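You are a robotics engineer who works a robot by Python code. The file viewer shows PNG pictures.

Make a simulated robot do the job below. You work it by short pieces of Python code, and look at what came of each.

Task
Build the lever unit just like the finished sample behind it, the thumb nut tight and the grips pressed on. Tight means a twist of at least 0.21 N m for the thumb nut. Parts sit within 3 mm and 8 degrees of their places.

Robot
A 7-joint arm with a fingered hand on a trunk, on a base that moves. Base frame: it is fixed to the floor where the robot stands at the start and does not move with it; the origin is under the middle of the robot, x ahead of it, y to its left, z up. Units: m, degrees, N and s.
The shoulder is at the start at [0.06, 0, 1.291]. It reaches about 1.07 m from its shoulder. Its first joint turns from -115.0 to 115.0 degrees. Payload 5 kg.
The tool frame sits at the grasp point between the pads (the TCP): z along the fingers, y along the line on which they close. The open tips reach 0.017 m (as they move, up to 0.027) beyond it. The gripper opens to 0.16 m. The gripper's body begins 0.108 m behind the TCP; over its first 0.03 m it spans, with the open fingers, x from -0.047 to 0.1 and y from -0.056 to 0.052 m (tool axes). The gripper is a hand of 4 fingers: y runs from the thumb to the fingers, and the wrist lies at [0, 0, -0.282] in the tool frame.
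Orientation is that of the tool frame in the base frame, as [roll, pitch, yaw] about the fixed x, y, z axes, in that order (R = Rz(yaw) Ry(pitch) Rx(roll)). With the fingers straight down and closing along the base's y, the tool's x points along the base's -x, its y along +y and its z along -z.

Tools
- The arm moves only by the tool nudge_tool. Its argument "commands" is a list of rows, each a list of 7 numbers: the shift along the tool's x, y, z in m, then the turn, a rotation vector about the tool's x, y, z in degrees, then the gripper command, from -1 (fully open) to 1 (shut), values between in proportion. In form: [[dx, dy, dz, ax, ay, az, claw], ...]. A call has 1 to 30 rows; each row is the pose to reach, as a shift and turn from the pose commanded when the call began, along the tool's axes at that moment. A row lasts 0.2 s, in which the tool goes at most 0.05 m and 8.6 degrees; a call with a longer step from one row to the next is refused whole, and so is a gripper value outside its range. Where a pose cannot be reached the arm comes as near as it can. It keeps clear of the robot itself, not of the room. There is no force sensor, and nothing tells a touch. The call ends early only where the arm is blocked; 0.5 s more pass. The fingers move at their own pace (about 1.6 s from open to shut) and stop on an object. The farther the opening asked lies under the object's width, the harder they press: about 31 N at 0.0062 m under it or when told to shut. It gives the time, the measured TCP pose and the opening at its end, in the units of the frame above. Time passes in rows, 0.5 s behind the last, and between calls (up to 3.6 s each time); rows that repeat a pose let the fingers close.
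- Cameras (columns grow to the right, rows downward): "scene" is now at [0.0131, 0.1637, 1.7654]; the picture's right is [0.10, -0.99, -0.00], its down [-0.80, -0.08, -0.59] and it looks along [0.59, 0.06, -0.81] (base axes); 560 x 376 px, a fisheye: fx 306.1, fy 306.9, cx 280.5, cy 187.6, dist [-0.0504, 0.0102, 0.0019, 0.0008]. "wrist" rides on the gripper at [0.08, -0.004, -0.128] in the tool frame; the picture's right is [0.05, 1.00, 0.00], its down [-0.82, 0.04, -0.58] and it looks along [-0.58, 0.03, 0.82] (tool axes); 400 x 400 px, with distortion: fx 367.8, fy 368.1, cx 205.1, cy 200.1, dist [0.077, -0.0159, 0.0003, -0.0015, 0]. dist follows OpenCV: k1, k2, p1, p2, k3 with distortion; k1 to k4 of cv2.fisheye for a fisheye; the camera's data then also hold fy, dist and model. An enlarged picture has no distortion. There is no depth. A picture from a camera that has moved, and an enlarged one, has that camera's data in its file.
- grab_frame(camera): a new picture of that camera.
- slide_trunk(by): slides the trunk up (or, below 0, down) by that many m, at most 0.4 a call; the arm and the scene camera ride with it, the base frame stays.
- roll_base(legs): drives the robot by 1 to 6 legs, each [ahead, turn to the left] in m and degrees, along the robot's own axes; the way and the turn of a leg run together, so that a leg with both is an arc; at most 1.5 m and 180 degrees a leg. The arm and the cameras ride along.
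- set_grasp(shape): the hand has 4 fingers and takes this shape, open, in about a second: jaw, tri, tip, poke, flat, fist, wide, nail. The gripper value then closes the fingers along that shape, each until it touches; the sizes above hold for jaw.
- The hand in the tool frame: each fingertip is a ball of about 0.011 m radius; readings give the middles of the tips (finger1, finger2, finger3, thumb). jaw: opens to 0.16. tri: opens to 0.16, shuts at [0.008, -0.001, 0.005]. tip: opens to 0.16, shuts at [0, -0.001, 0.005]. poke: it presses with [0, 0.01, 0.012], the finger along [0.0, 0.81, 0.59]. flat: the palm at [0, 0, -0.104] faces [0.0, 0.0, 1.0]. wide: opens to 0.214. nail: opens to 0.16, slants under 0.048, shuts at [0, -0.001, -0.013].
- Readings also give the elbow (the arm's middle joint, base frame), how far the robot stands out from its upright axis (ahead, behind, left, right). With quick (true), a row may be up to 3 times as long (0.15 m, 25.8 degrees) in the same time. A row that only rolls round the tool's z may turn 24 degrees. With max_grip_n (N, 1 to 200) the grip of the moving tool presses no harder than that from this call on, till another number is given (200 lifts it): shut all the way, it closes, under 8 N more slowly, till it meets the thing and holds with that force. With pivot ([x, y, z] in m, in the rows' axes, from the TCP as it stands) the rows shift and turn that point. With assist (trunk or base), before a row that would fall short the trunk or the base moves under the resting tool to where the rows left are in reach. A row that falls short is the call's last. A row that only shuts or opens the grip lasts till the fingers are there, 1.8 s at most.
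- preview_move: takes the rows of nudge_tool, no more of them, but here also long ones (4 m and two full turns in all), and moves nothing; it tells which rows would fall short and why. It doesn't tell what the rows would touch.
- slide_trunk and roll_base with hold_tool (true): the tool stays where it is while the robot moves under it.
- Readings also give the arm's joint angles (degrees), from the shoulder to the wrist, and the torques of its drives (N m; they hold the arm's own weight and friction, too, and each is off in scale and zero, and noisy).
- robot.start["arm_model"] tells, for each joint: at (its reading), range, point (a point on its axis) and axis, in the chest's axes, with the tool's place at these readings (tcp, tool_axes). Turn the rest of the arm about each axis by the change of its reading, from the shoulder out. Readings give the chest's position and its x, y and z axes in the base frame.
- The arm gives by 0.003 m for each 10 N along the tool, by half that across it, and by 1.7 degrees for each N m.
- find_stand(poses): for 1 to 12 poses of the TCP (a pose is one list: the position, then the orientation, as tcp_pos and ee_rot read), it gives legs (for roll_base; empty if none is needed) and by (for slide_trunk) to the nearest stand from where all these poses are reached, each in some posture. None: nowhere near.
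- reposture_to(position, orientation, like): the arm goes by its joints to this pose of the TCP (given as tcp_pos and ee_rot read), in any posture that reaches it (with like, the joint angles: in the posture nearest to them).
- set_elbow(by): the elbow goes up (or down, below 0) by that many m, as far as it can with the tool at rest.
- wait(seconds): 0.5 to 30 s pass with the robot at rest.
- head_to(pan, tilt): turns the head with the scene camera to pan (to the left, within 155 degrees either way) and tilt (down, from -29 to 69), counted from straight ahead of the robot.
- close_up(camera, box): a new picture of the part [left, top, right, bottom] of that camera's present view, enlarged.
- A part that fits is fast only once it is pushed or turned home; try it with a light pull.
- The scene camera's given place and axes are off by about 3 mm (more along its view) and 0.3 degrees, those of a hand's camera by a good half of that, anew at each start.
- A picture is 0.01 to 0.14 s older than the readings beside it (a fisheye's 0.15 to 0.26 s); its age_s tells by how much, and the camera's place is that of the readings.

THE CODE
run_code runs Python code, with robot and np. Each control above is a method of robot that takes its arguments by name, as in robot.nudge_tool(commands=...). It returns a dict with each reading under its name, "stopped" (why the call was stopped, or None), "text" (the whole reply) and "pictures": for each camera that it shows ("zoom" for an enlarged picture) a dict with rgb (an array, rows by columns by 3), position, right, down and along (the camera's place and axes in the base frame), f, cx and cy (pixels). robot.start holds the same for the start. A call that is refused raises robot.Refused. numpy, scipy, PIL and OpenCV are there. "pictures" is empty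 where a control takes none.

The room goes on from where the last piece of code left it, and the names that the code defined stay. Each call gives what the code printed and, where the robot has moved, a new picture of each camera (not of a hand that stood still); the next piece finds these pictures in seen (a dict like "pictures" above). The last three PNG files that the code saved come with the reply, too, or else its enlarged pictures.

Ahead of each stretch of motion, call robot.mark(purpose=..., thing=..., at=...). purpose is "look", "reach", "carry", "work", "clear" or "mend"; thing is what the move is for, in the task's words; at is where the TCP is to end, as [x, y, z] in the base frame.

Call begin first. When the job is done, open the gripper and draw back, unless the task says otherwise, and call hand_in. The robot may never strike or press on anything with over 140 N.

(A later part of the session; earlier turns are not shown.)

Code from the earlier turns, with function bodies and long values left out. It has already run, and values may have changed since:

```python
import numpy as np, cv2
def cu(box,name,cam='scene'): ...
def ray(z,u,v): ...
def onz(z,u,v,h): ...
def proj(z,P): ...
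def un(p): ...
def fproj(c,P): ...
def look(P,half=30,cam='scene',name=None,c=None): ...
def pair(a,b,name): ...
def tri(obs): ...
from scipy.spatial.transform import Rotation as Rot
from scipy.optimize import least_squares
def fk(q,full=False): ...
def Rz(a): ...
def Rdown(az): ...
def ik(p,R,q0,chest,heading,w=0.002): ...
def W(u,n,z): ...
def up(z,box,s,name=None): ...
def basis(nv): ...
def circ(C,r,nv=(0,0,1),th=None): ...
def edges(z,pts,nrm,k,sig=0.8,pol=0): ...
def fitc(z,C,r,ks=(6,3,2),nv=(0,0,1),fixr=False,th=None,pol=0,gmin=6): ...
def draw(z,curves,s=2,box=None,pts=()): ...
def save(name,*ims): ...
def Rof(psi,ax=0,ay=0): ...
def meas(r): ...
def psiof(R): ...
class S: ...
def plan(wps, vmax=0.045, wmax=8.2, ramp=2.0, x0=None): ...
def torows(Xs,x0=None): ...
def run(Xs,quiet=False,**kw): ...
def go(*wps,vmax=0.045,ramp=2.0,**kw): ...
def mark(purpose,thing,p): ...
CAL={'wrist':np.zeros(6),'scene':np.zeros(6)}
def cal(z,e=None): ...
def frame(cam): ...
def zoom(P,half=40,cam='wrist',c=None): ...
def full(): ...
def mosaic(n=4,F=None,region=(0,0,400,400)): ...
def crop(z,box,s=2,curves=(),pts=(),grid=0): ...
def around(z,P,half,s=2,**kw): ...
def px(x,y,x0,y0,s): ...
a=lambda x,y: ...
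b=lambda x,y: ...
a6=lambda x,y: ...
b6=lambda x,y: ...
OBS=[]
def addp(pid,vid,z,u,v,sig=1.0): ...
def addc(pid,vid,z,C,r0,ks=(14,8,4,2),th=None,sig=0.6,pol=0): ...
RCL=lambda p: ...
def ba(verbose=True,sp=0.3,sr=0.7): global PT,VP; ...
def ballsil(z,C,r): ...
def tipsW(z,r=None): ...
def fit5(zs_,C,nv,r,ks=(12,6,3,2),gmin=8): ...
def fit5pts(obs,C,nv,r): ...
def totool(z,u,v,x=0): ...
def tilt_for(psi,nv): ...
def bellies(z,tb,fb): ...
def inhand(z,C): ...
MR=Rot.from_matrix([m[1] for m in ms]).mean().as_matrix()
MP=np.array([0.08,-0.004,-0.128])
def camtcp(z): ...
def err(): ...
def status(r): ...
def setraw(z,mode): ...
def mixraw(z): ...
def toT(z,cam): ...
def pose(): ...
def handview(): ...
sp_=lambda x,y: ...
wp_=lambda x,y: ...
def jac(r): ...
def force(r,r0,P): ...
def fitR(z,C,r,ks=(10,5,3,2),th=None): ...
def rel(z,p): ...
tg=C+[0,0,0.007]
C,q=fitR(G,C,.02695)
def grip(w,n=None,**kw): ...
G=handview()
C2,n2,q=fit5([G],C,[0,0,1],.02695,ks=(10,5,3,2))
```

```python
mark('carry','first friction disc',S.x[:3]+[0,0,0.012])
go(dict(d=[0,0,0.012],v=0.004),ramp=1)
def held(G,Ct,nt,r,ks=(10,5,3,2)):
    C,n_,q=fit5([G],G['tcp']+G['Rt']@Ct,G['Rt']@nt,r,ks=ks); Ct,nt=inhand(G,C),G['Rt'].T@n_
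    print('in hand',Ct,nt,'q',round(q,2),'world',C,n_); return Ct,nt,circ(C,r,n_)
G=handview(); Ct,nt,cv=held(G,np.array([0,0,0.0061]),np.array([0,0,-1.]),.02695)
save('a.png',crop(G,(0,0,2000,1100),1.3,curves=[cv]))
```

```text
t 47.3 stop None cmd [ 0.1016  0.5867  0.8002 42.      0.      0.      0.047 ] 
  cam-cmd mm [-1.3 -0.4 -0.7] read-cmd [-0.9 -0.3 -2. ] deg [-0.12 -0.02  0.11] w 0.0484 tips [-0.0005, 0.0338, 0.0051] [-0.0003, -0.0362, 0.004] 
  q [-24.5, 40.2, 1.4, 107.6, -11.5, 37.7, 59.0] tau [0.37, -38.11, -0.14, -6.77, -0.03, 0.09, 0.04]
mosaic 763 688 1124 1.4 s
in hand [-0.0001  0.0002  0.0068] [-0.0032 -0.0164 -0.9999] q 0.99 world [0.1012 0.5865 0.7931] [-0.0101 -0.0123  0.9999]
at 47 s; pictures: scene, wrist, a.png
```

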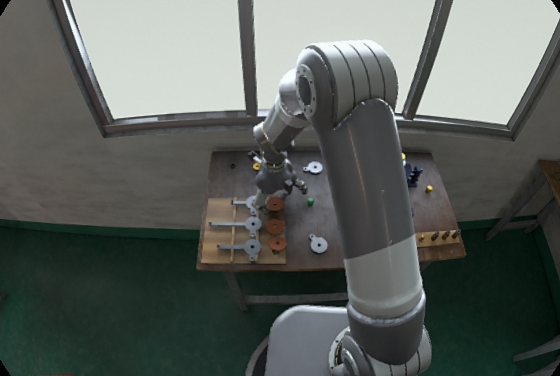

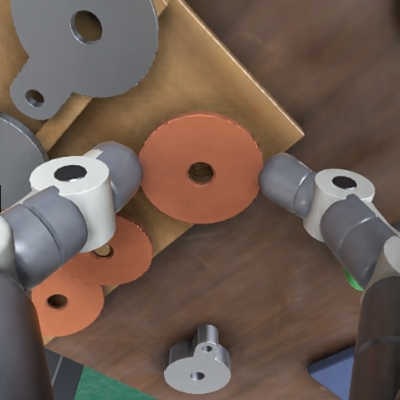

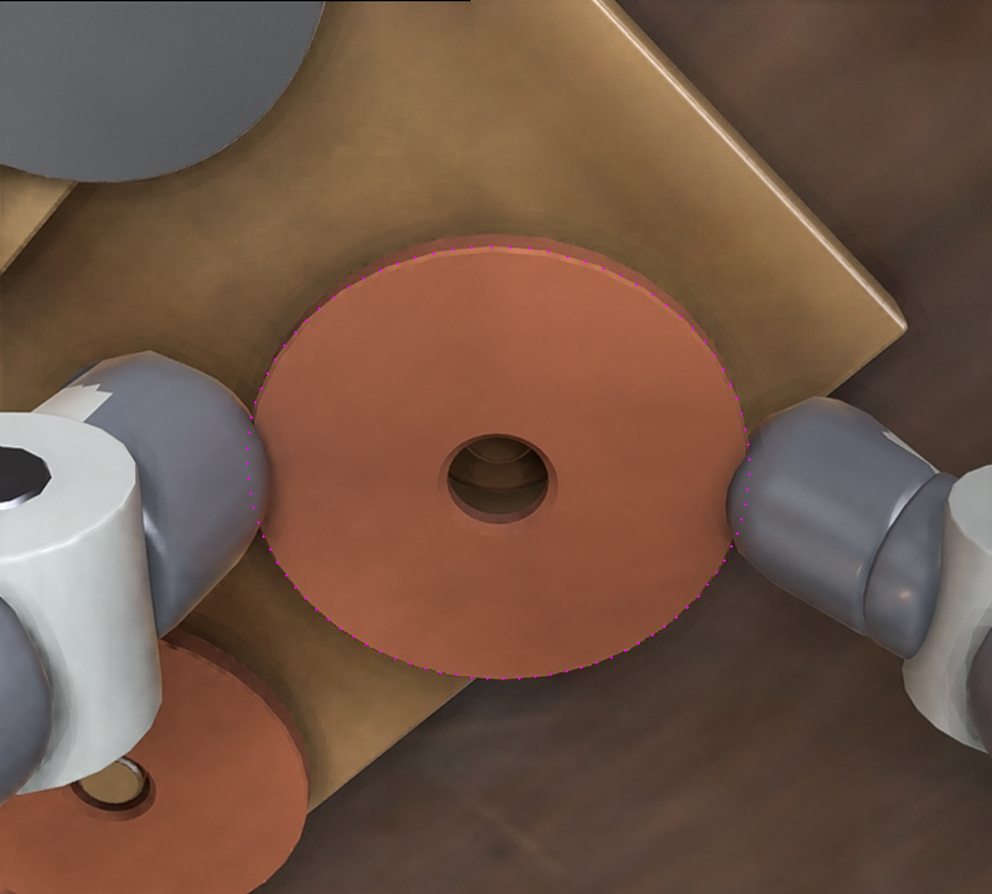

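```python
SH=PT['shaft'].copy()
hv=np.array([SH[0],SH[1],0.884])
mark('carry','first friction disc',hv)
go(dict(d=[0.01,0,0.07],r=0.05),dict(p=[0.30,0.565,0.905],psi=30,r=0.06),dict(p=[SH[0],SH[1],0.90],psi=24,r=0.012),dict(p=hv,v=0.012))
G=mosaic(4); Ct,nt,cv=held(G,Ct,nt,.02695)
REF=['shaft','guide','p++','p+-','p--','p-+']
save('a.png',crop(G,(0,0,2000,1500),0.85,curves=[cv],pts=[PT[k] for k in REF],grid=100))
```

```text
t 50.3 stop None cmd [ 0.4581  0.5577  0.884  24.      0.      0.      0.047 ] 
  cam-cmd mm [-0.   0.5  0.7] read-cmd [-0.3 -0.8 -2.3] deg [ 0.06 -0.06 -0.02] w 0.0484 tips [-0.0005, 0.0338, 0.0051] [-0.0003, -0.0362, 0.004] 
  q [8.7, 28.6, -7.7, 112.2, -6.5, 46.0, 27.9] tau [-1.09, -35.0, -1.74, -6.64, 0.0, -0.09, 0.14]
mosaic 1428 1443 1328 5.7 s
in hand [-0.      0.0001  0.007 ] [-0.0021 -0.0263 -0.9997] q 0.98 world [0.4582 0.5579 0.8773] [-0.0237 -0.0131  0.9996]
at 50 s; pictures: scene, wrist, a.png
```

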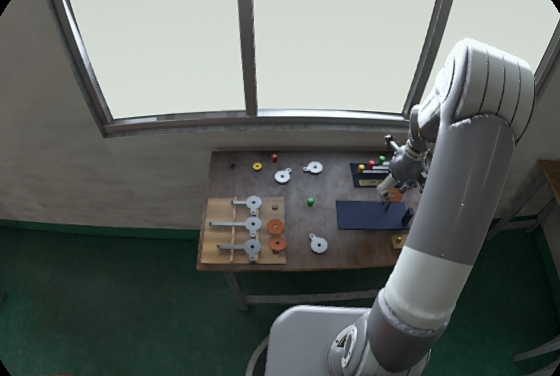

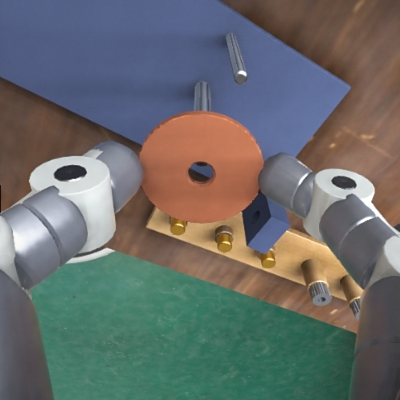

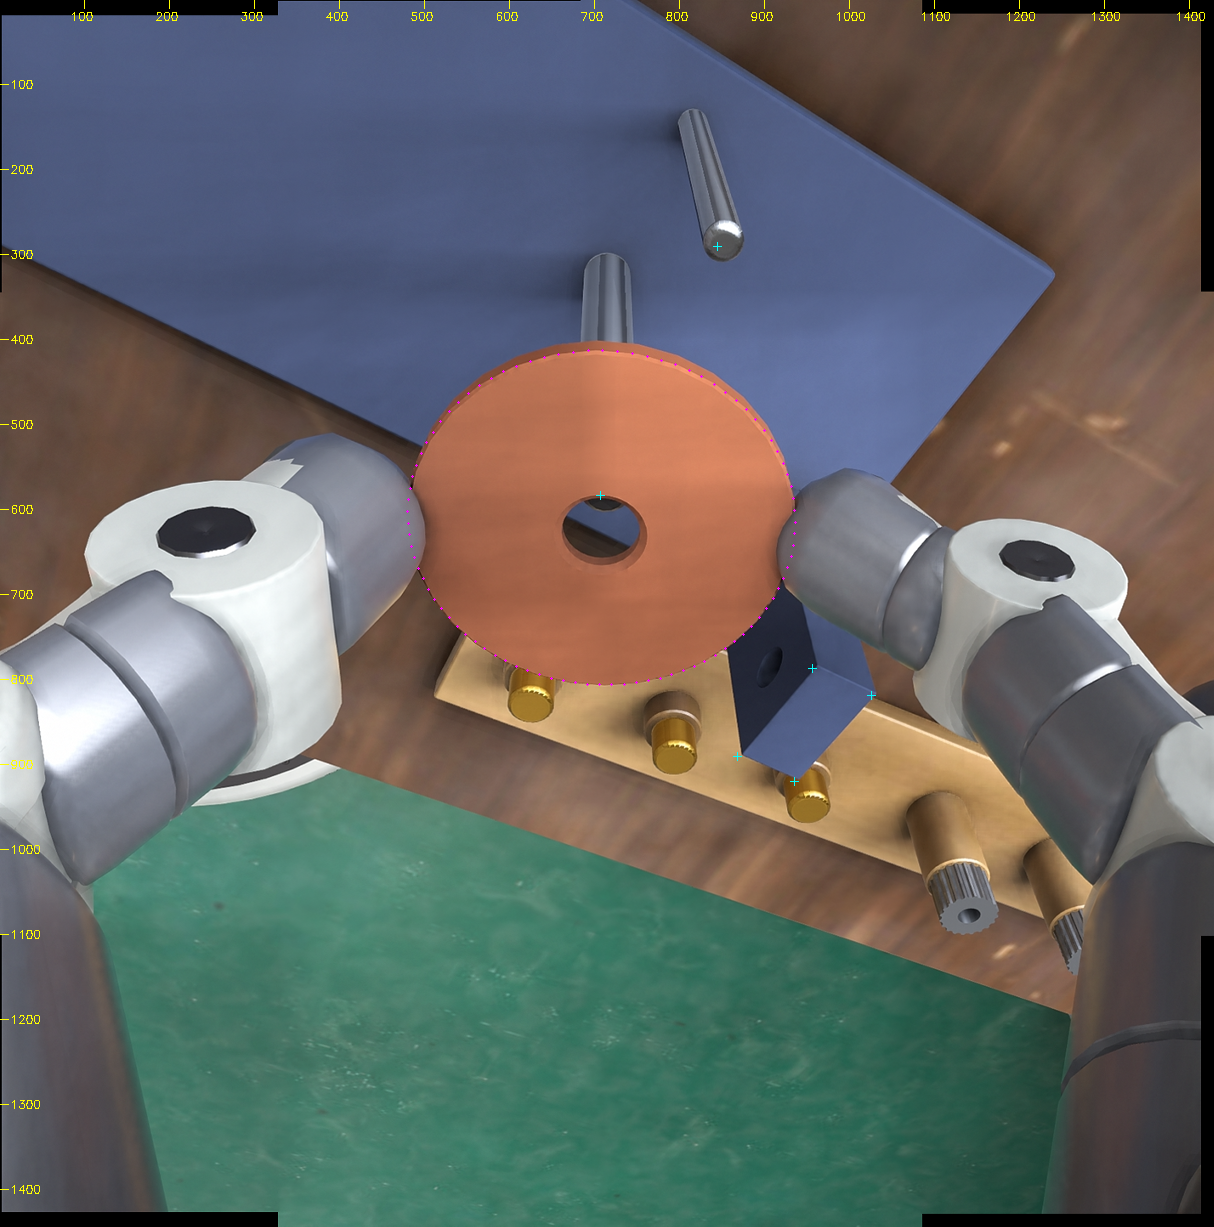

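```python
def seg_pts(a,b,n): return a+np.linspace(0.12,0.88,n)[:,None]*(b-a)
def cyl_sil(z,C0,C1,r):
    ax=(C1-C0)/np.linalg.norm(C1-C0); d=z['position']-C0; d-=ax*(d@ax); L=np.linalg.norm(d); d/=L; s=np.cross(ax,d)
    return [(C0+o,C1+o) for o in (r*(d*r/L+sg*s*np.sqrt(1-r*r/L/L)) for sg in (1,-1))]
RG,RS=0.003,0.005
def model_segs(z,zlo=0.772):
    p=[PT[k] for k in ('p++','p+-','p--','p-+')]; sg=[(p[i],p[(i+1)%4]) for i in range(4)]
    g=PT['guide']; s=PT['shaft']
    sg+=cyl_sil(z,np.r_[g[:2],max(zlo,0.80)],g-[0,0,0.001],RG)
    if zlo<0.81: sg+=cyl_sil(z,np.r_[s[:2],zlo],np.r_[s[:2],0.835],RS)
    return sg
def occl(z,P,blobs):
    ok=np.ones(len(P),bool); p=proj(z,P)
    for poly in blobs: ok&=np.array([cv2.pointPolygonTest(poly.astype(np.float32),(float(a),float(b)),True)<-6 for a,b in p])
    return ok
def resect(z,segs,blobs=(),ks=(12,6,3,2),sp=0.7,sr=2.0,extra=()):
    base=CAL[z['cam']]; e=np.zeros(6); c={k:z[k] for k in ('raw','f','cx','cy','cam')}
    for k in ks:
        cal(c,base+e); P=[];E=[];N=[]
        for a,b in segs:
            Q=seg_pts(a,b,14); Q=Q[occl(c,Q,blobs)]
            if len(Q)<3: continue
            p=proj(c,Q); t=proj(c,b)-proj(c,a); nr=np.tile(np.array([t[1],-t[0]])/np.linalg.norm(t),(len(Q),1))
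            ee,g=edges(z,p,nr,k); m=g>4; P.append(Q[m]);E.append(ee[m]);N.append(nr[m])
        P,E,N=map(np.vstack,(P,E,N))
        def f(x):
            cal(c,base+x); out=[((proj(c,P)-E)*N).sum(1)/2.0,x/[sp,sp,sp,sr,sr,sr]]
            for Q,uv in extra: out.append((proj(c,Q)-uv)/1.0)
            return np.concatenate(out)
        s=least_squares(f,e,loss='cauchy',f_scale=max(1,k/4)); e=s.x
    cal(z,base+e); z['e']=e
    z['Rt']=np.column_stack([z['right'],z['down'],z['along']])@Rot.from_rotvec(-base[3:]*1e-3).as_matrix()@MR.T
    z['tcp']=z['position']-z['Rt']@(MP+MR@base[:3]*1e-3)
    rs=s.fun[:len(P)]*2; print('resect',e.round(2),'n',len(P),'med px',np.median(np.abs(rs)).round(2),'true-cmd mm',((z['tcp']-z['cmd'][:3])*1e3).round(2))
    return P
for k,(x,y,sg) in {'guide':(724,243,1.5),'p-+':(817,665,1.5),'p++':(873,693,1.5),'p+-':(797,778,1.5),'p--':(742,754,1.5),'pl++':(1054,273,2.5),'a1':(968,915,1.5),'rk--':(435,695,3)}.items(): addp(k,'H1',G,*px(x,y,0,0,.85),sg)
ba(False,sp=0.5,sr=1.5); print(VP['H1'],{k:PT[k] for k in REF})
H1=G; G=dict(G)
P=resect(G,model_segs(G),[proj(G,cv)])
Ct,nt,cv=held(G,Ct,nt,.02695)
save('a.png',crop(G,(560,100,1100,960),1.6,curves=[P,cv,circ(PT['shaft'],.003),circ(PT['guide'],.0015)]))
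```

```text
wrist [ 1.73 -1.25 -1.24  1.02 -0.18 -0.4 ] [0.35 0.75 1.09 1.26 1.25 1.31] 
scene [ 0.9   2.07  1.01 -2.81  4.39 -7.13] [1.66 2.1  1.29 2.18 1.77 0.98] 
R {'disc': np.float64(26.94), 'hub': np.float64(24.95), 'nut': np.float64(14.51)}
[-0.4026  0.1806  0.0104 -0.7049 -0.3745 -0.1974] {'shaft': array([0.4582, 0.5579, 0.866 ]), 'guide': array([0.4597, 0.5931, 0.8469]), 'p++': array([0.5292, 0.5314, 0.8447]), 'p+-': array([0.528 , 0.5058, 0.8448]), 'p--': array([0.5143, 0.5063, 0.8447]), 'p-+': array([0.5156, 0.532 , 0.8447])}
resect [-0.2   0.42  1.28  0.2  -0.9   0.71] n 95 med px 0.32 true-cmd mm [ 0.17 -0.86 -0.49]
in hand [-0.0001 -0.      0.007 ] [-0.0016 -0.0267 -0.9996] q 0.98 world [0.4583 0.5567 0.8765] [-0.0238 -0.0128  0.9996]
at 50 s; pictures: a.png
```

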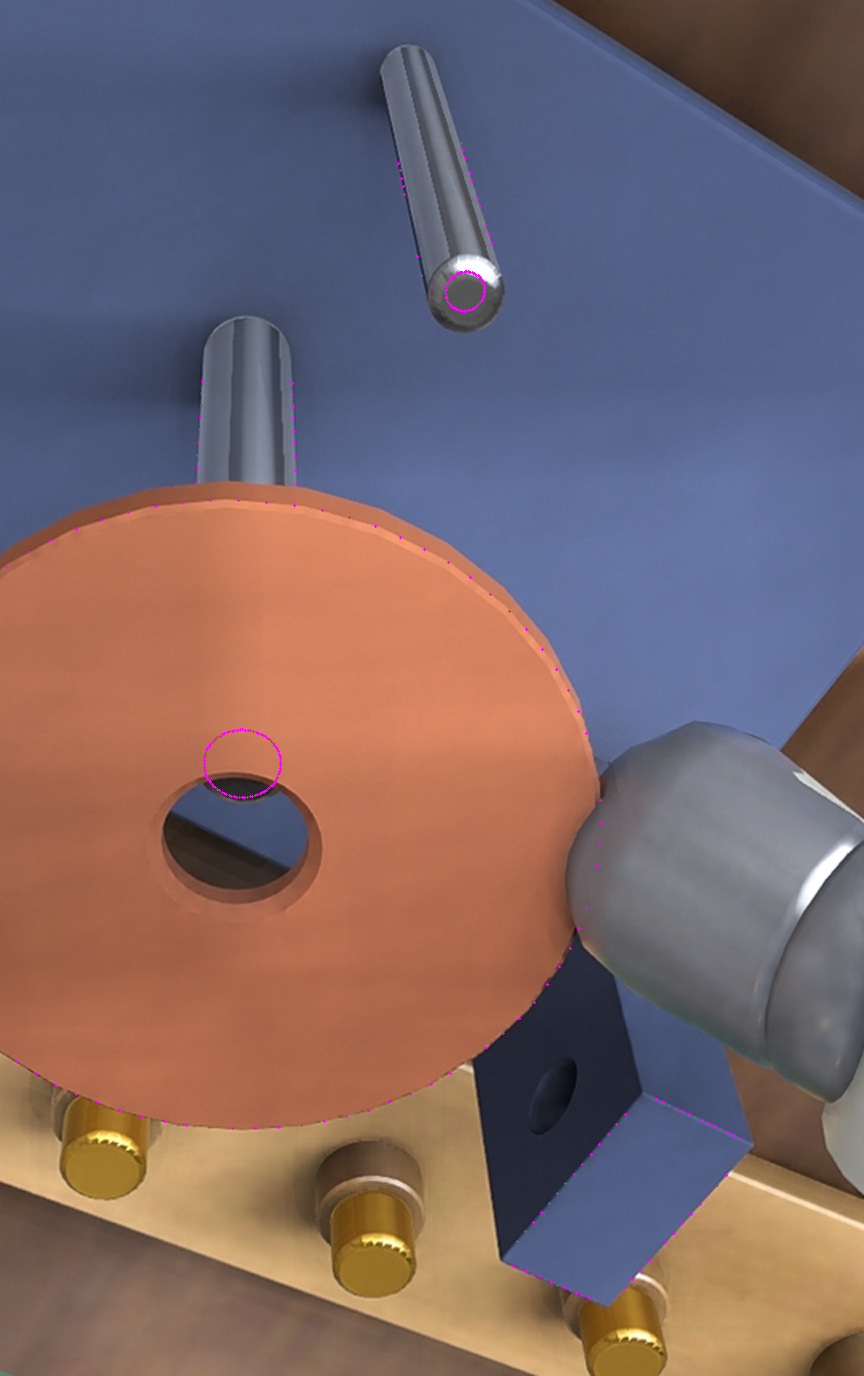

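```python
SH=PT['shaft'].copy()
mark('carry','first friction disc',[SH[0],SH[1],0.791])
go(dict(d=[0,0.0007,-0.004],v=0.006,r=0.002),dict(z=0.848,v=0.008,r=0.005),dict(z=0.7912,v=0.016))
G=handview(); Ct,nt,cv=held(G,Ct,nt,.02695)
save('a.png',crop(G,(0,0,2000,1100),1.3,curves=[cv]))
```

```text
t 52.8 stop None cmd [ 0.4581  0.5584  0.7912 24.      0.      0.      0.047 ] 
  cam-cmd mm [ 0.6  0.1 -0.5] read-cmd [ 1.5 -0.8 -1.2] deg [ 0.04 -0.14 -0.03] w 0.0484 tips [-0.0005, 0.0338, 0.0051] [-0.0003, -0.0362, 0.004] 
  q [11.2, 39.3, -4.8, 111.8, -2.8, 33.6, 31.1] tau [0.19, -37.3, -0.43, -5.9, -0.01, -0.19, 0.14]
mosaic 763 688 1124 1.1 s
in hand [ 0.0001 -0.0001  0.0067] [-0.0056 -0.0251 -0.9997] q 0.99 world [0.4582 0.5585 0.7843] [-0.0218 -0.0156  0.9996]
at 53 s; pictures: scene, wrist, a.png
```

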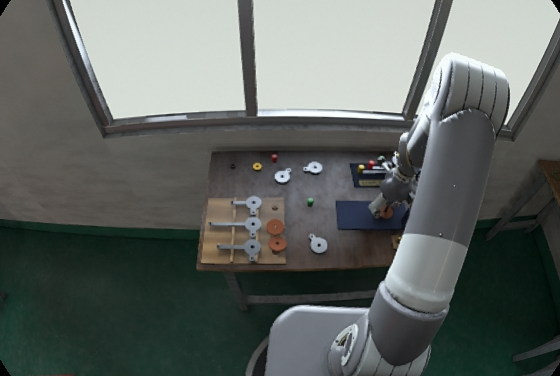

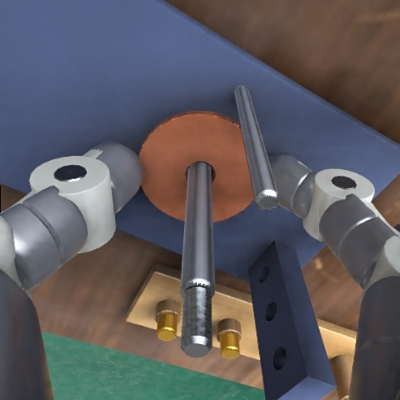

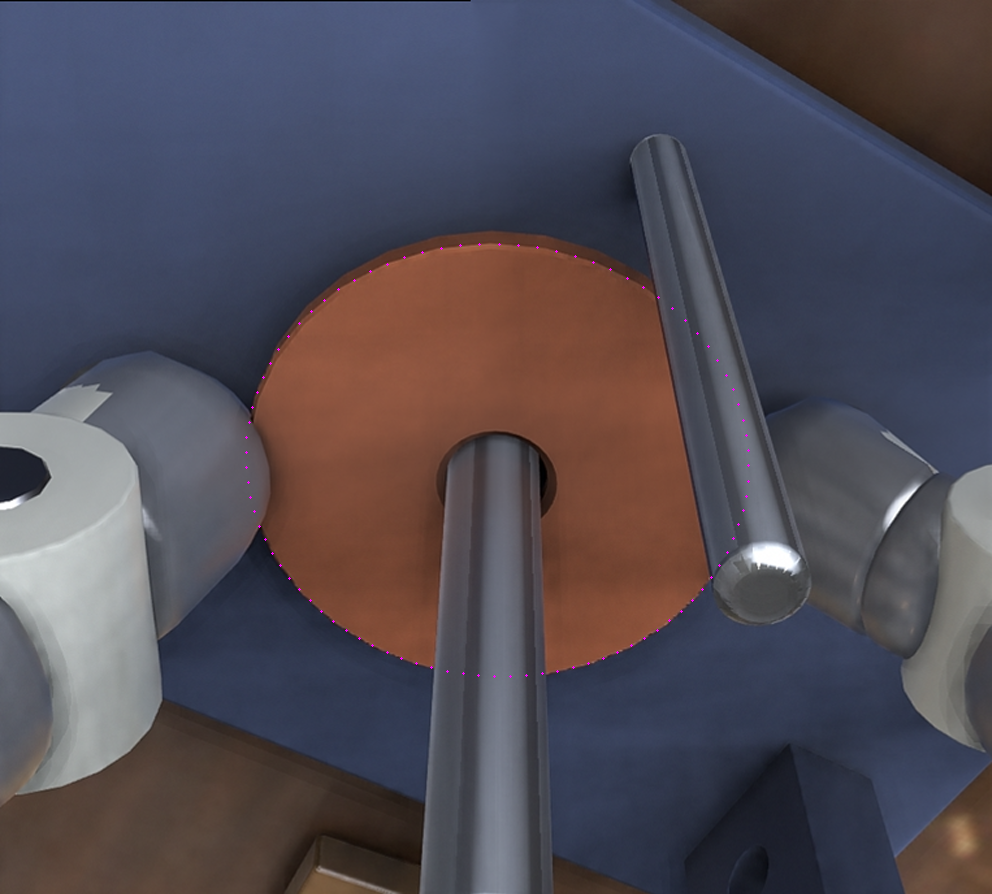

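```python
L1=mosaic(4)
mark('clear','first friction disc',[SH[0],SH[1],0.895])
grip(0.062,quiet=True)
zq=handview()
ll=PT['ll']
mark('reach','long lever',[ll[0],ll[1],0.82])
go(dict(z=0.90,v=0.03,r=0.012),dict(p=[0.15,0.53,0.88],psi=30,r=0.08),dict(p=[ll[0],ll[1],0.82],psi=33))
G=mosaic(4); C,q=fitR(G,ll,.02495); print(C,q,inhand(G,C))
save('a.png',crop(zq,(0,0,2000,1100),1,curves=[circ([SH[0],SH[1],0.774],.027)]))
save('b.png',crop(G,(0,0,2000,1500),0.8,curves=[circ(C,.025)],grid=100))
```

```text
mosaic 1428 1443 1328 6.2 s
mosaic 763 688 1124 1.2 s
t 58.2 stop None cmd [ 0.0342  0.5201  0.82   33.      0.      0.      0.062 ] 
  cam-cmd mm [-0.5 -1.7 -1.6] read-cmd [ 0.8 -2.5 -1.1] deg [-0.1   0.34 -0.1 ] w 0.0614 tips [0.0, 0.0418, 0.0066] [0.0001, -0.0442, 0.0044] 
  q [-36.3, 34.7, -0.7, 114.5, -8.1, 35.8, 76.3] tau [0.52, -37.01, -0.33, -5.66, 0.02, -0.05, 0.09]
mosaic 1428 1443 1328 5.5 s
[0.0358 0.5205 0.783 ] 0.7666666666666667 [-0.      0.0024  0.0362]
at 58 s; pictures: scene, wrist, a.png, b.png
```

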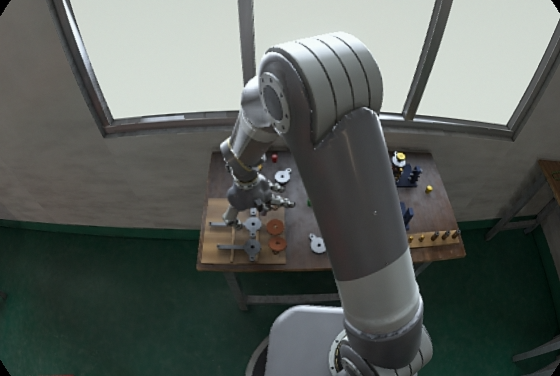

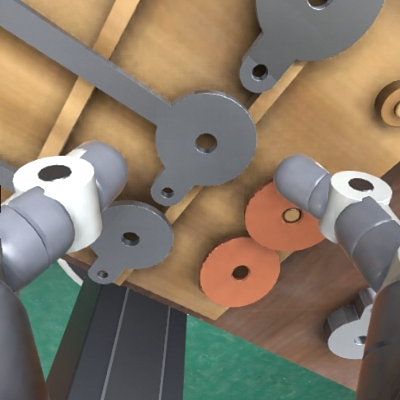

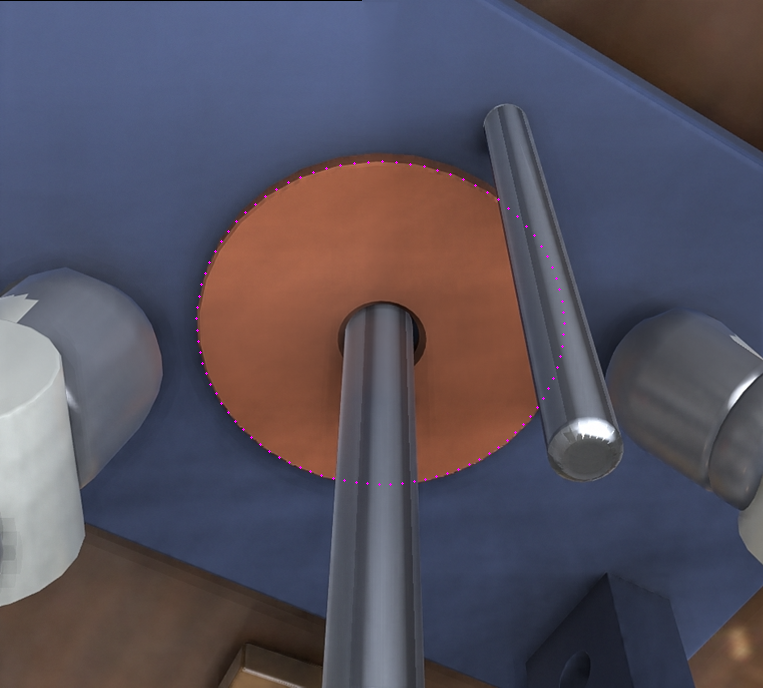

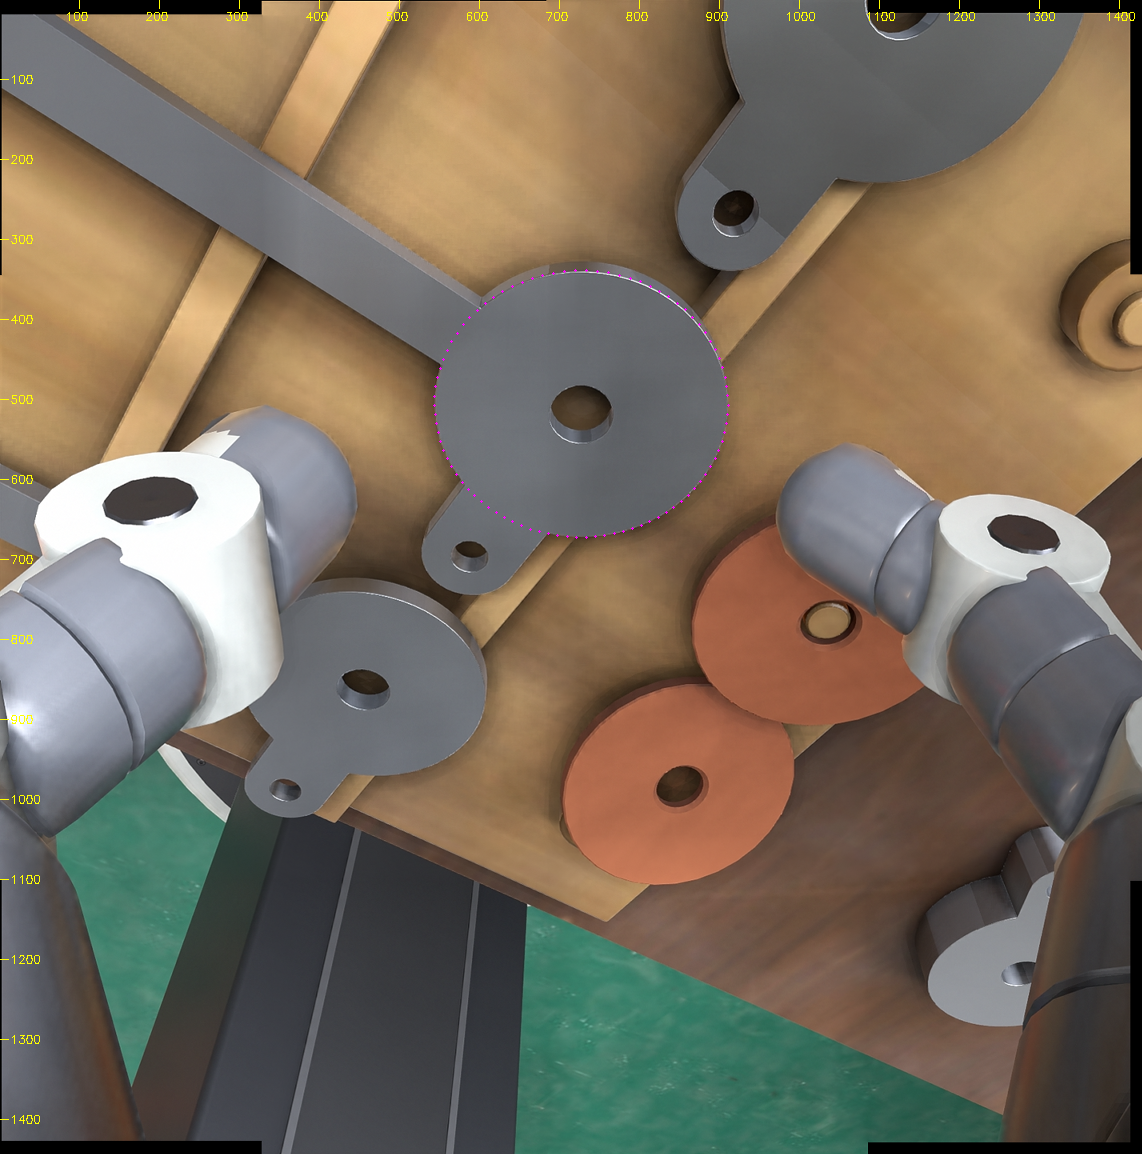

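```python
for nm,(x,y,hz) in dict(railR1=(868,185,C[2]-.005),railR2=(722,360,C[2]-.005),railL=(700,300,C[2]-.005),arm1=(481,307,C[2]),arm2=(441,364,C[2]),arm3=(30,15,C[2]),arm4=(0,88,C[2]),ear1=(462,484,C[2]),ear2=(545,533,C[2])).items(): print(nm,(onz(G,*px(x,y,0,0,.8),hz)-C)*1e3)
Ce,re,q=fitc(G,onz(G,470/.8,557/.8,C[2]),.0035,ks=(5,3,2)); print('ear',(Ce-C)*1e3,re,q,np.degrees(np.arctan2(*(Ce-C)[1::-1])))
Ch,rh,q=fitc(G,C,.0056,ks=(5,3,2)); print('hole',(Ch-C)*1e3,rh,q)
tg=C+[0,0,0.0062]+Rof(33)@np.array([0,0.0003,0])
mark('reach','long lever',tg)
go(dict(p=rel(G,tg),v=0.014))
G=handview(); C,q=fitR(G,C,.02495); print(C,q,inhand(G,C)); print(S.r['fingertips'])
save('a.png',crop(G,(0,0,2000,1100),1.3,curves=[circ(C,.025)]))
```

```text
railR1 [14.4602 55.7652 -5.    ]
railR2 [14.9727 20.3637 -5.    ]
railL [ 5.1732 26.3186 -5.    ]
arm1 [-24.1338   5.9557   0.    ]
arm2 [-24.1777  -6.198    0.    ]
arm3 [-97.3007   4.5801   0.    ]
arm4 [-97.5709  -7.1099   0.    ]
ear1 [ -9.0761 -23.5935   0.    ]
ear2 [  8.8513 -23.4229   0.    ]
ear [  0.3928 -35.8973   0.    ] 0.003406990174859492 0.875 -89.3730801036732
hole [0.0503 0.0004 0.    ] 0.00539460180763262 0.8583333333333334
t 59.7 stop None cmd [ 0.0363  0.5215  0.79   33.      0.      0.      0.062 ] 
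  cam-cmd mm [-0.9 -0.2 -0.6] read-cmd [ 1.   0.7 -1.9] deg [-0.14  0.28 -0.18] w 0.0614 tips [0.0, 0.0418, 0.0066] [0.0001, -0.0442, 0.0044] 
  q [-35.1, 38.5, 0.2, 113.8, -7.9, 32.1, 77.5] tau [-0.67, -36.1, -0.63, -5.77, -0.08, -0.11, 0.1]
mosaic 763 688 1124 1.2 s
[0.0354 0.5197 0.783 ] 0.7416666666666667 [-0.0012 -0.0013  0.0067]
[[0.0306, 0.1238, -0.015], [0.0, 0.0418, 0.0066], [-0.0304, 0.1187, -0.0096], [0.0001, -0.0442, 0.0044]]
at 60 s; pictures: scene, wrist, a.png
```

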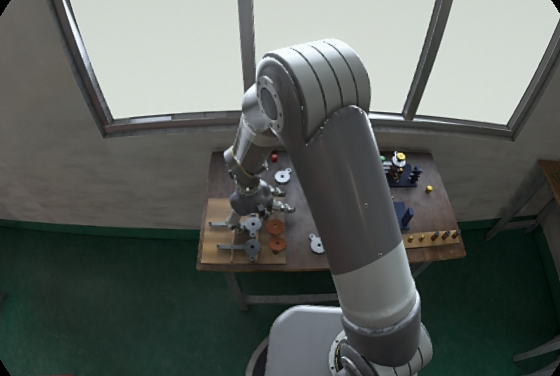

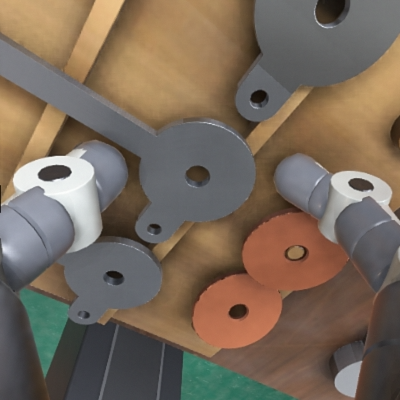

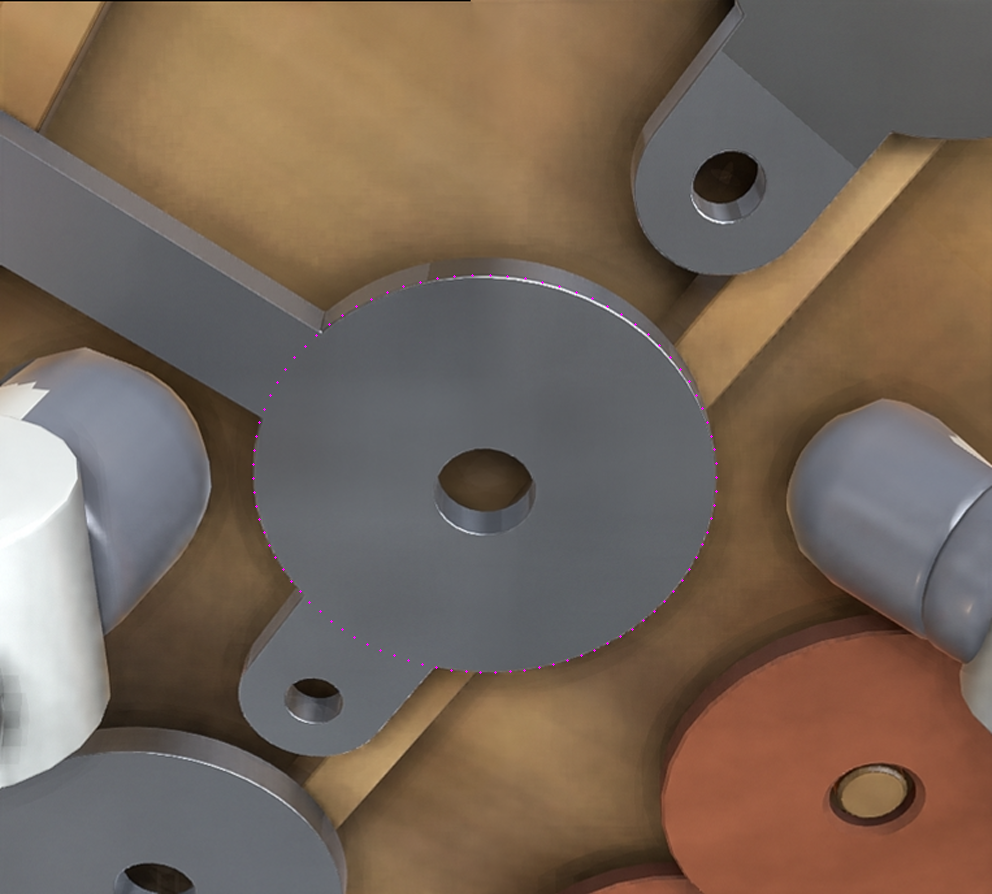

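```python
x=S.x.copy(); x[:3]+=Rof(33)@np.array([-0.0006,-0.0013,0.0003]); x[4]=-1.5; x[6]=0.058
x1=x.copy(); x1[6]=0.042
run([x,x1],max_grip_n=15); print(S.r['fingertips'])
G=handview(); Ct,nt,cv=held(G,np.array([0,0,0.0064]),np.array([0,0,-1.]),.02495)
save('a.png',crop(G,(0,0,2000,1100),1.3,curves=[cv]))
```

```text
t 61.2 stop None cmd [ 0.0356  0.5203  0.7897 33.     -1.5     0.      0.042 ] 
  cam-cmd mm [-1.3  0.1  0.5] read-cmd [ 1.2 -0.3 -0.9] deg [ 0.05 -0.02 -0.12] w 0.0451 tips [0.0, 0.0312, 0.006] [0.0006, -0.0352, 0.0034] 
  q [-38.1, 38.4, -1.8, 114.1, -9.1, 31.8, 80.1] tau [-0.72, -36.89, -0.63, -5.42, -0.12, -0.01, 0.15]
[[0.0301, 0.1127, -0.0045], [0.0, 0.0312, 0.006], [-0.0301, 0.1125, -0.0062], [0.0006, -0.0352, 0.0034]]
mosaic 763 688 1124 1.2 s
in hand [-0.0006 -0.0001  0.0065] [-0.01    0.0136 -0.9999] q 0.95 world [0.0352 0.5199 0.7835] [-0.0052 -0.0157  0.9999]
at 61 s; pictures: scene, wrist, a.png
```

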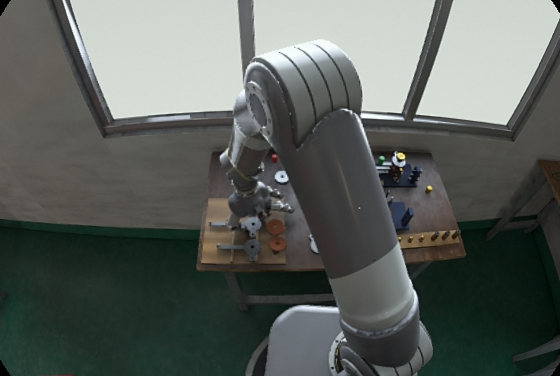

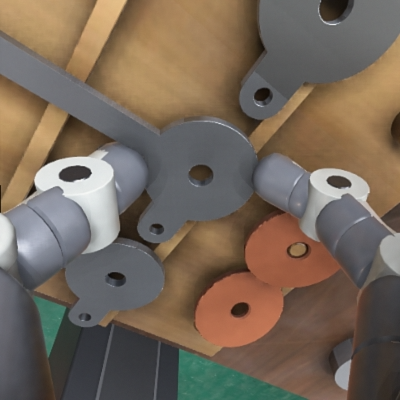

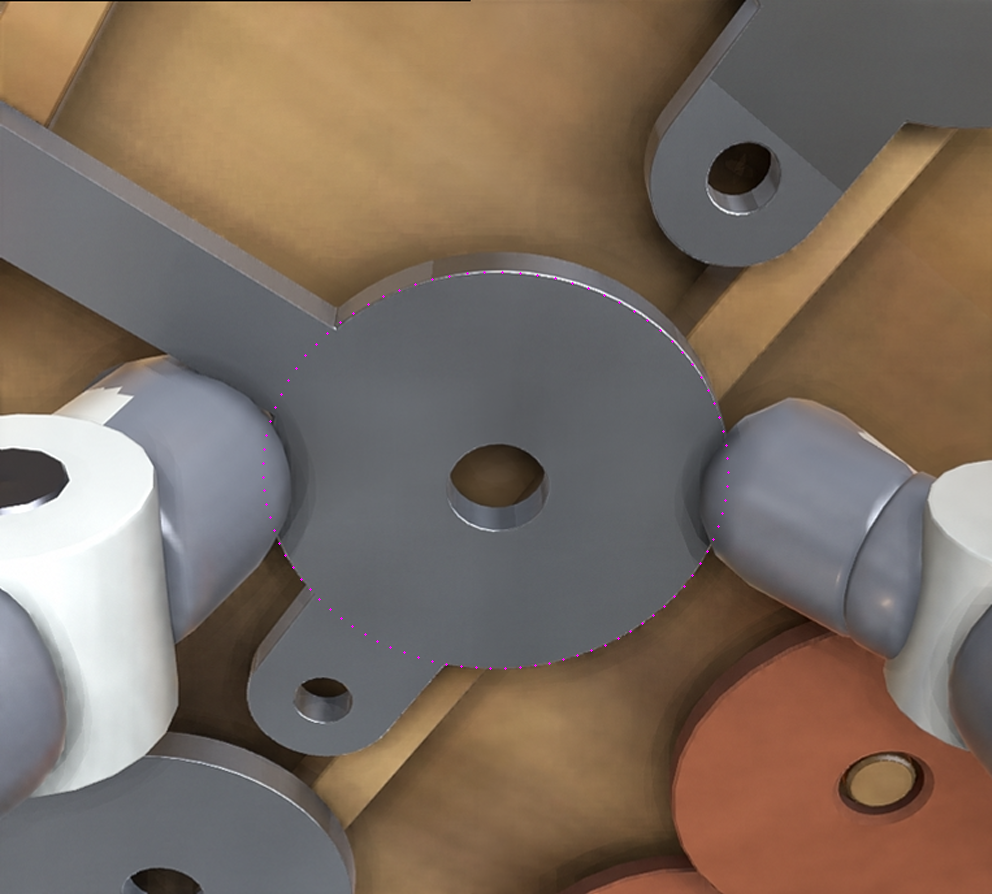

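```python
mark('carry','long lever',S.x[:3]+[0,0,0.015])
go(dict(d=[0,0,0.015],v=0.005),ramp=1)
G=handview(); Ct,nt,cv=held(G,Ct,nt,.02495)
zc=zoom([-0.02,0.52,0.79],28,'scene')
save('a.png',crop(G,(0,0,2000,1100),1.2,curves=[cv]),draw(zc,[cv],1.5))
```

```text
t 62.5 stop None cmd [ 0.0356  0.5203  0.8047 33.     -1.5     0.      0.042 ] 
  cam-cmd mm [-0.8  0.4 -0.6] read-cmd [ 1.1 -1.1 -1.6] deg [ 0.1  -0.   -0.03] w 0.0417 tips [-0.0001, 0.031, 0.0058] [0.0006, -0.0326, 0.0038] 
  q [-38.1, 36.6, -2.0, 114.4, -9.5, 33.6, 79.5] tau [0.58, -35.58, -0.84, -6.06, -0.2, 0.06, 0.03]
mosaic 763 688 1124 1.2 s
in hand [-0.0011  0.0003  0.0066] [-0.1039  0.0486 -0.9934] q 1.0 world [0.0362 0.5199 0.7978] [ 0.0755 -0.0758  0.9943]
at 62 s; pictures: scene, wrist, a.png
```

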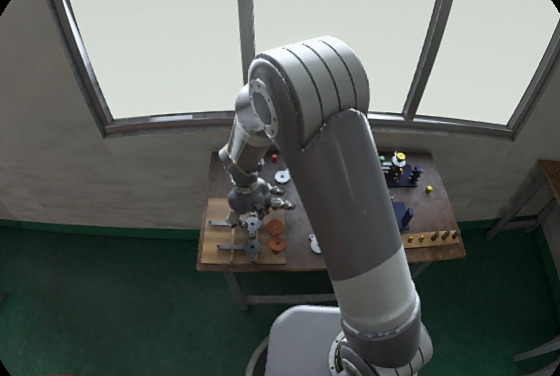

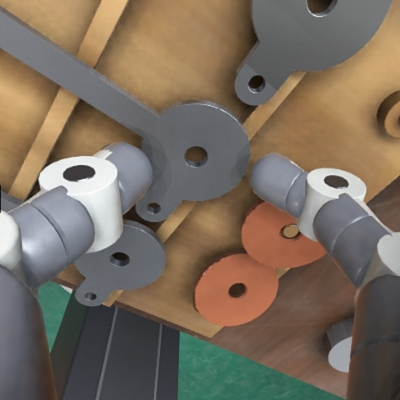

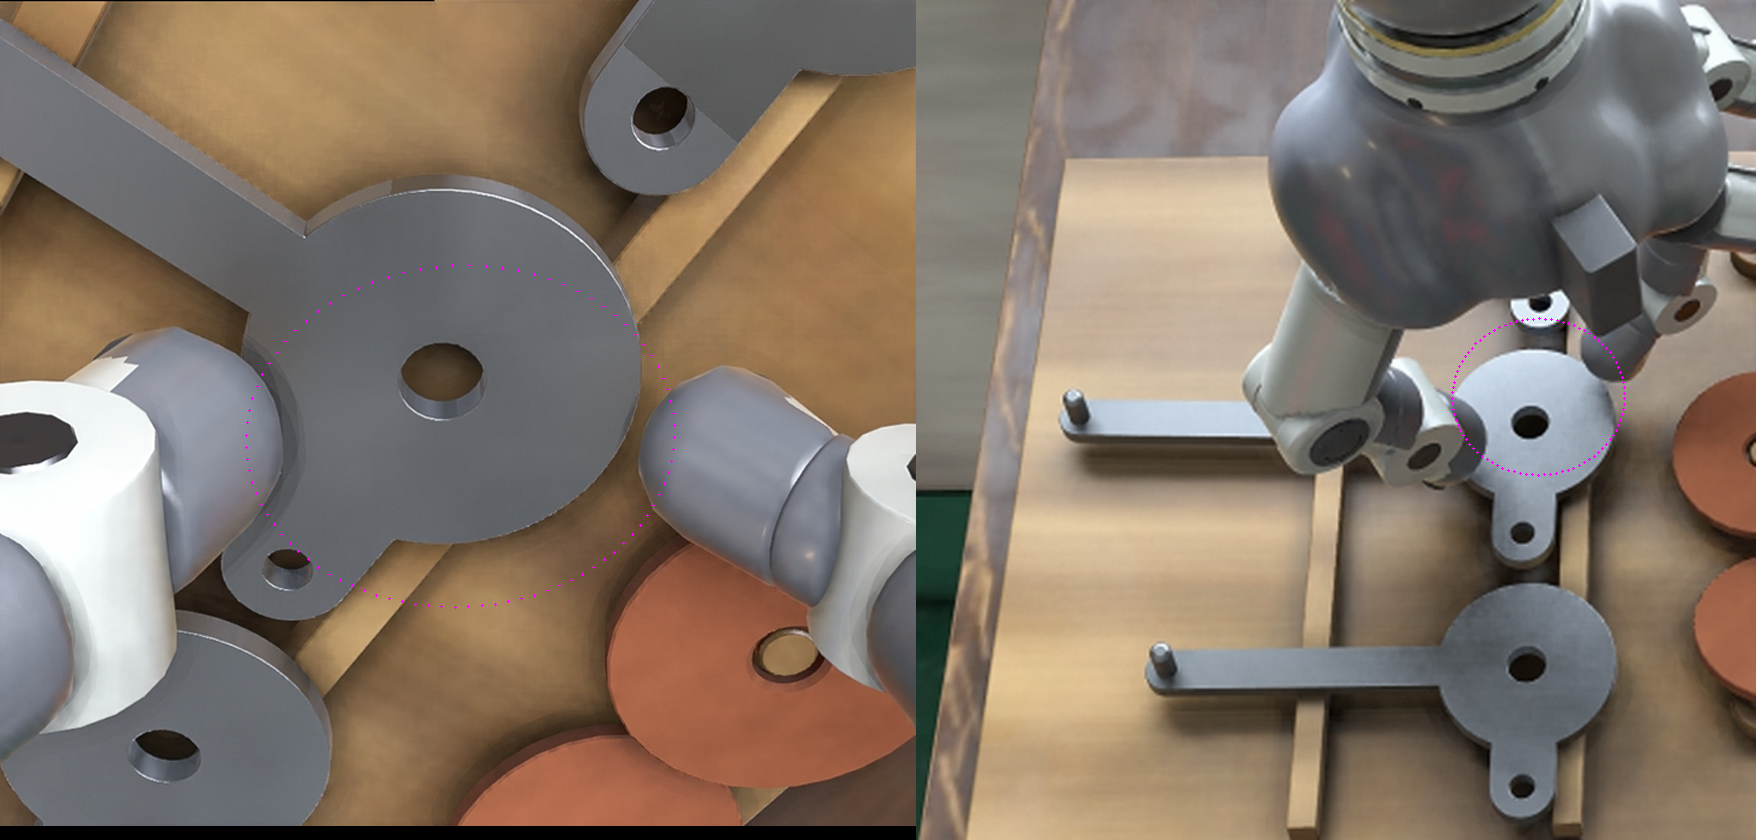

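```python
mark('mend','long lever',[-0.002,0.519,0.835])
go(dict(p=[0.02,0.52,0.83],psi=50,ax=0,r=0.015),dict(p=[-0.002,0.519,0.835],psi=90))
r=robot.set_grasp(shape='nail'); S.r=r; S.x[6]=0.16; print(r['fingertips'],r['width'])
run([np.r_[S.x[:6],0.056]]); print(S.r['fingertips'])
N1=mosaic(4); zc=zoom([-0.002,0.55,0.85],35,'scene')
save('a.png',crop(N1,(0,0,2000,1500),0.7,curves=[ballsil(N1,t,.011) for t in tipsW(N1)[1::2]]),draw(zc,[ballsil(zc,t,.011) for t in tipsW(N1)],1.6))
```

```text
t 64.8 stop None cmd [-0.002  0.519  0.835 90.     0.     0.     0.042] 
  cam-cmd mm [-0.8 -0.4 -0.8] read-cmd [ 0.4 -0.  -2.1] deg [ 0.01 -0.13  0.35] w 0.0423 tips [-0.0001, 0.031, 0.0058] [0.0003, -0.0337, 0.003] 
  q [-28.8, 35.4, 12.8, 111.0, -23.7, 40.6, 33.1] tau [0.32, -36.7, 0.76, -6.88, 0.08, 0.05, 0.15]
[[0.0296, 0.1247, -0.0154], [0.0005, 0.0875, 0.0071], [-0.0295, 0.1253, -0.0148], [0.0001, -0.0893, 0.0053]] 0.1599
t 68.4 stop None cmd [-0.002  0.519  0.835 90.     0.     0.     0.056] 
  cam-cmd mm [-1.  -0.5 -0.6] read-cmd [ 0.4 -0.1 -1.8] deg [ 0.02 -0.1   0.25] w 0.0559 tips [-0.0005, 0.0374, -0.0047] [0.0004, -0.0391, -0.0068] 
  q [-28.9, 35.4, 12.8, 111.0, -23.6, 40.6, 33.1] tau [-0.12, -36.23, 0.82, -6.98, -0.04, -0.01, 0.11]
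[[0.0301, 0.1247, -0.015], [-0.0005, 0.0374, -0.0047], [-0.0298, 0.122, -0.0141], [0.0004, -0.0391, -0.0068]]
mosaic 1428 1443 1328 5.2 s
at 68 s; pictures: scene, wrist, a.png
```

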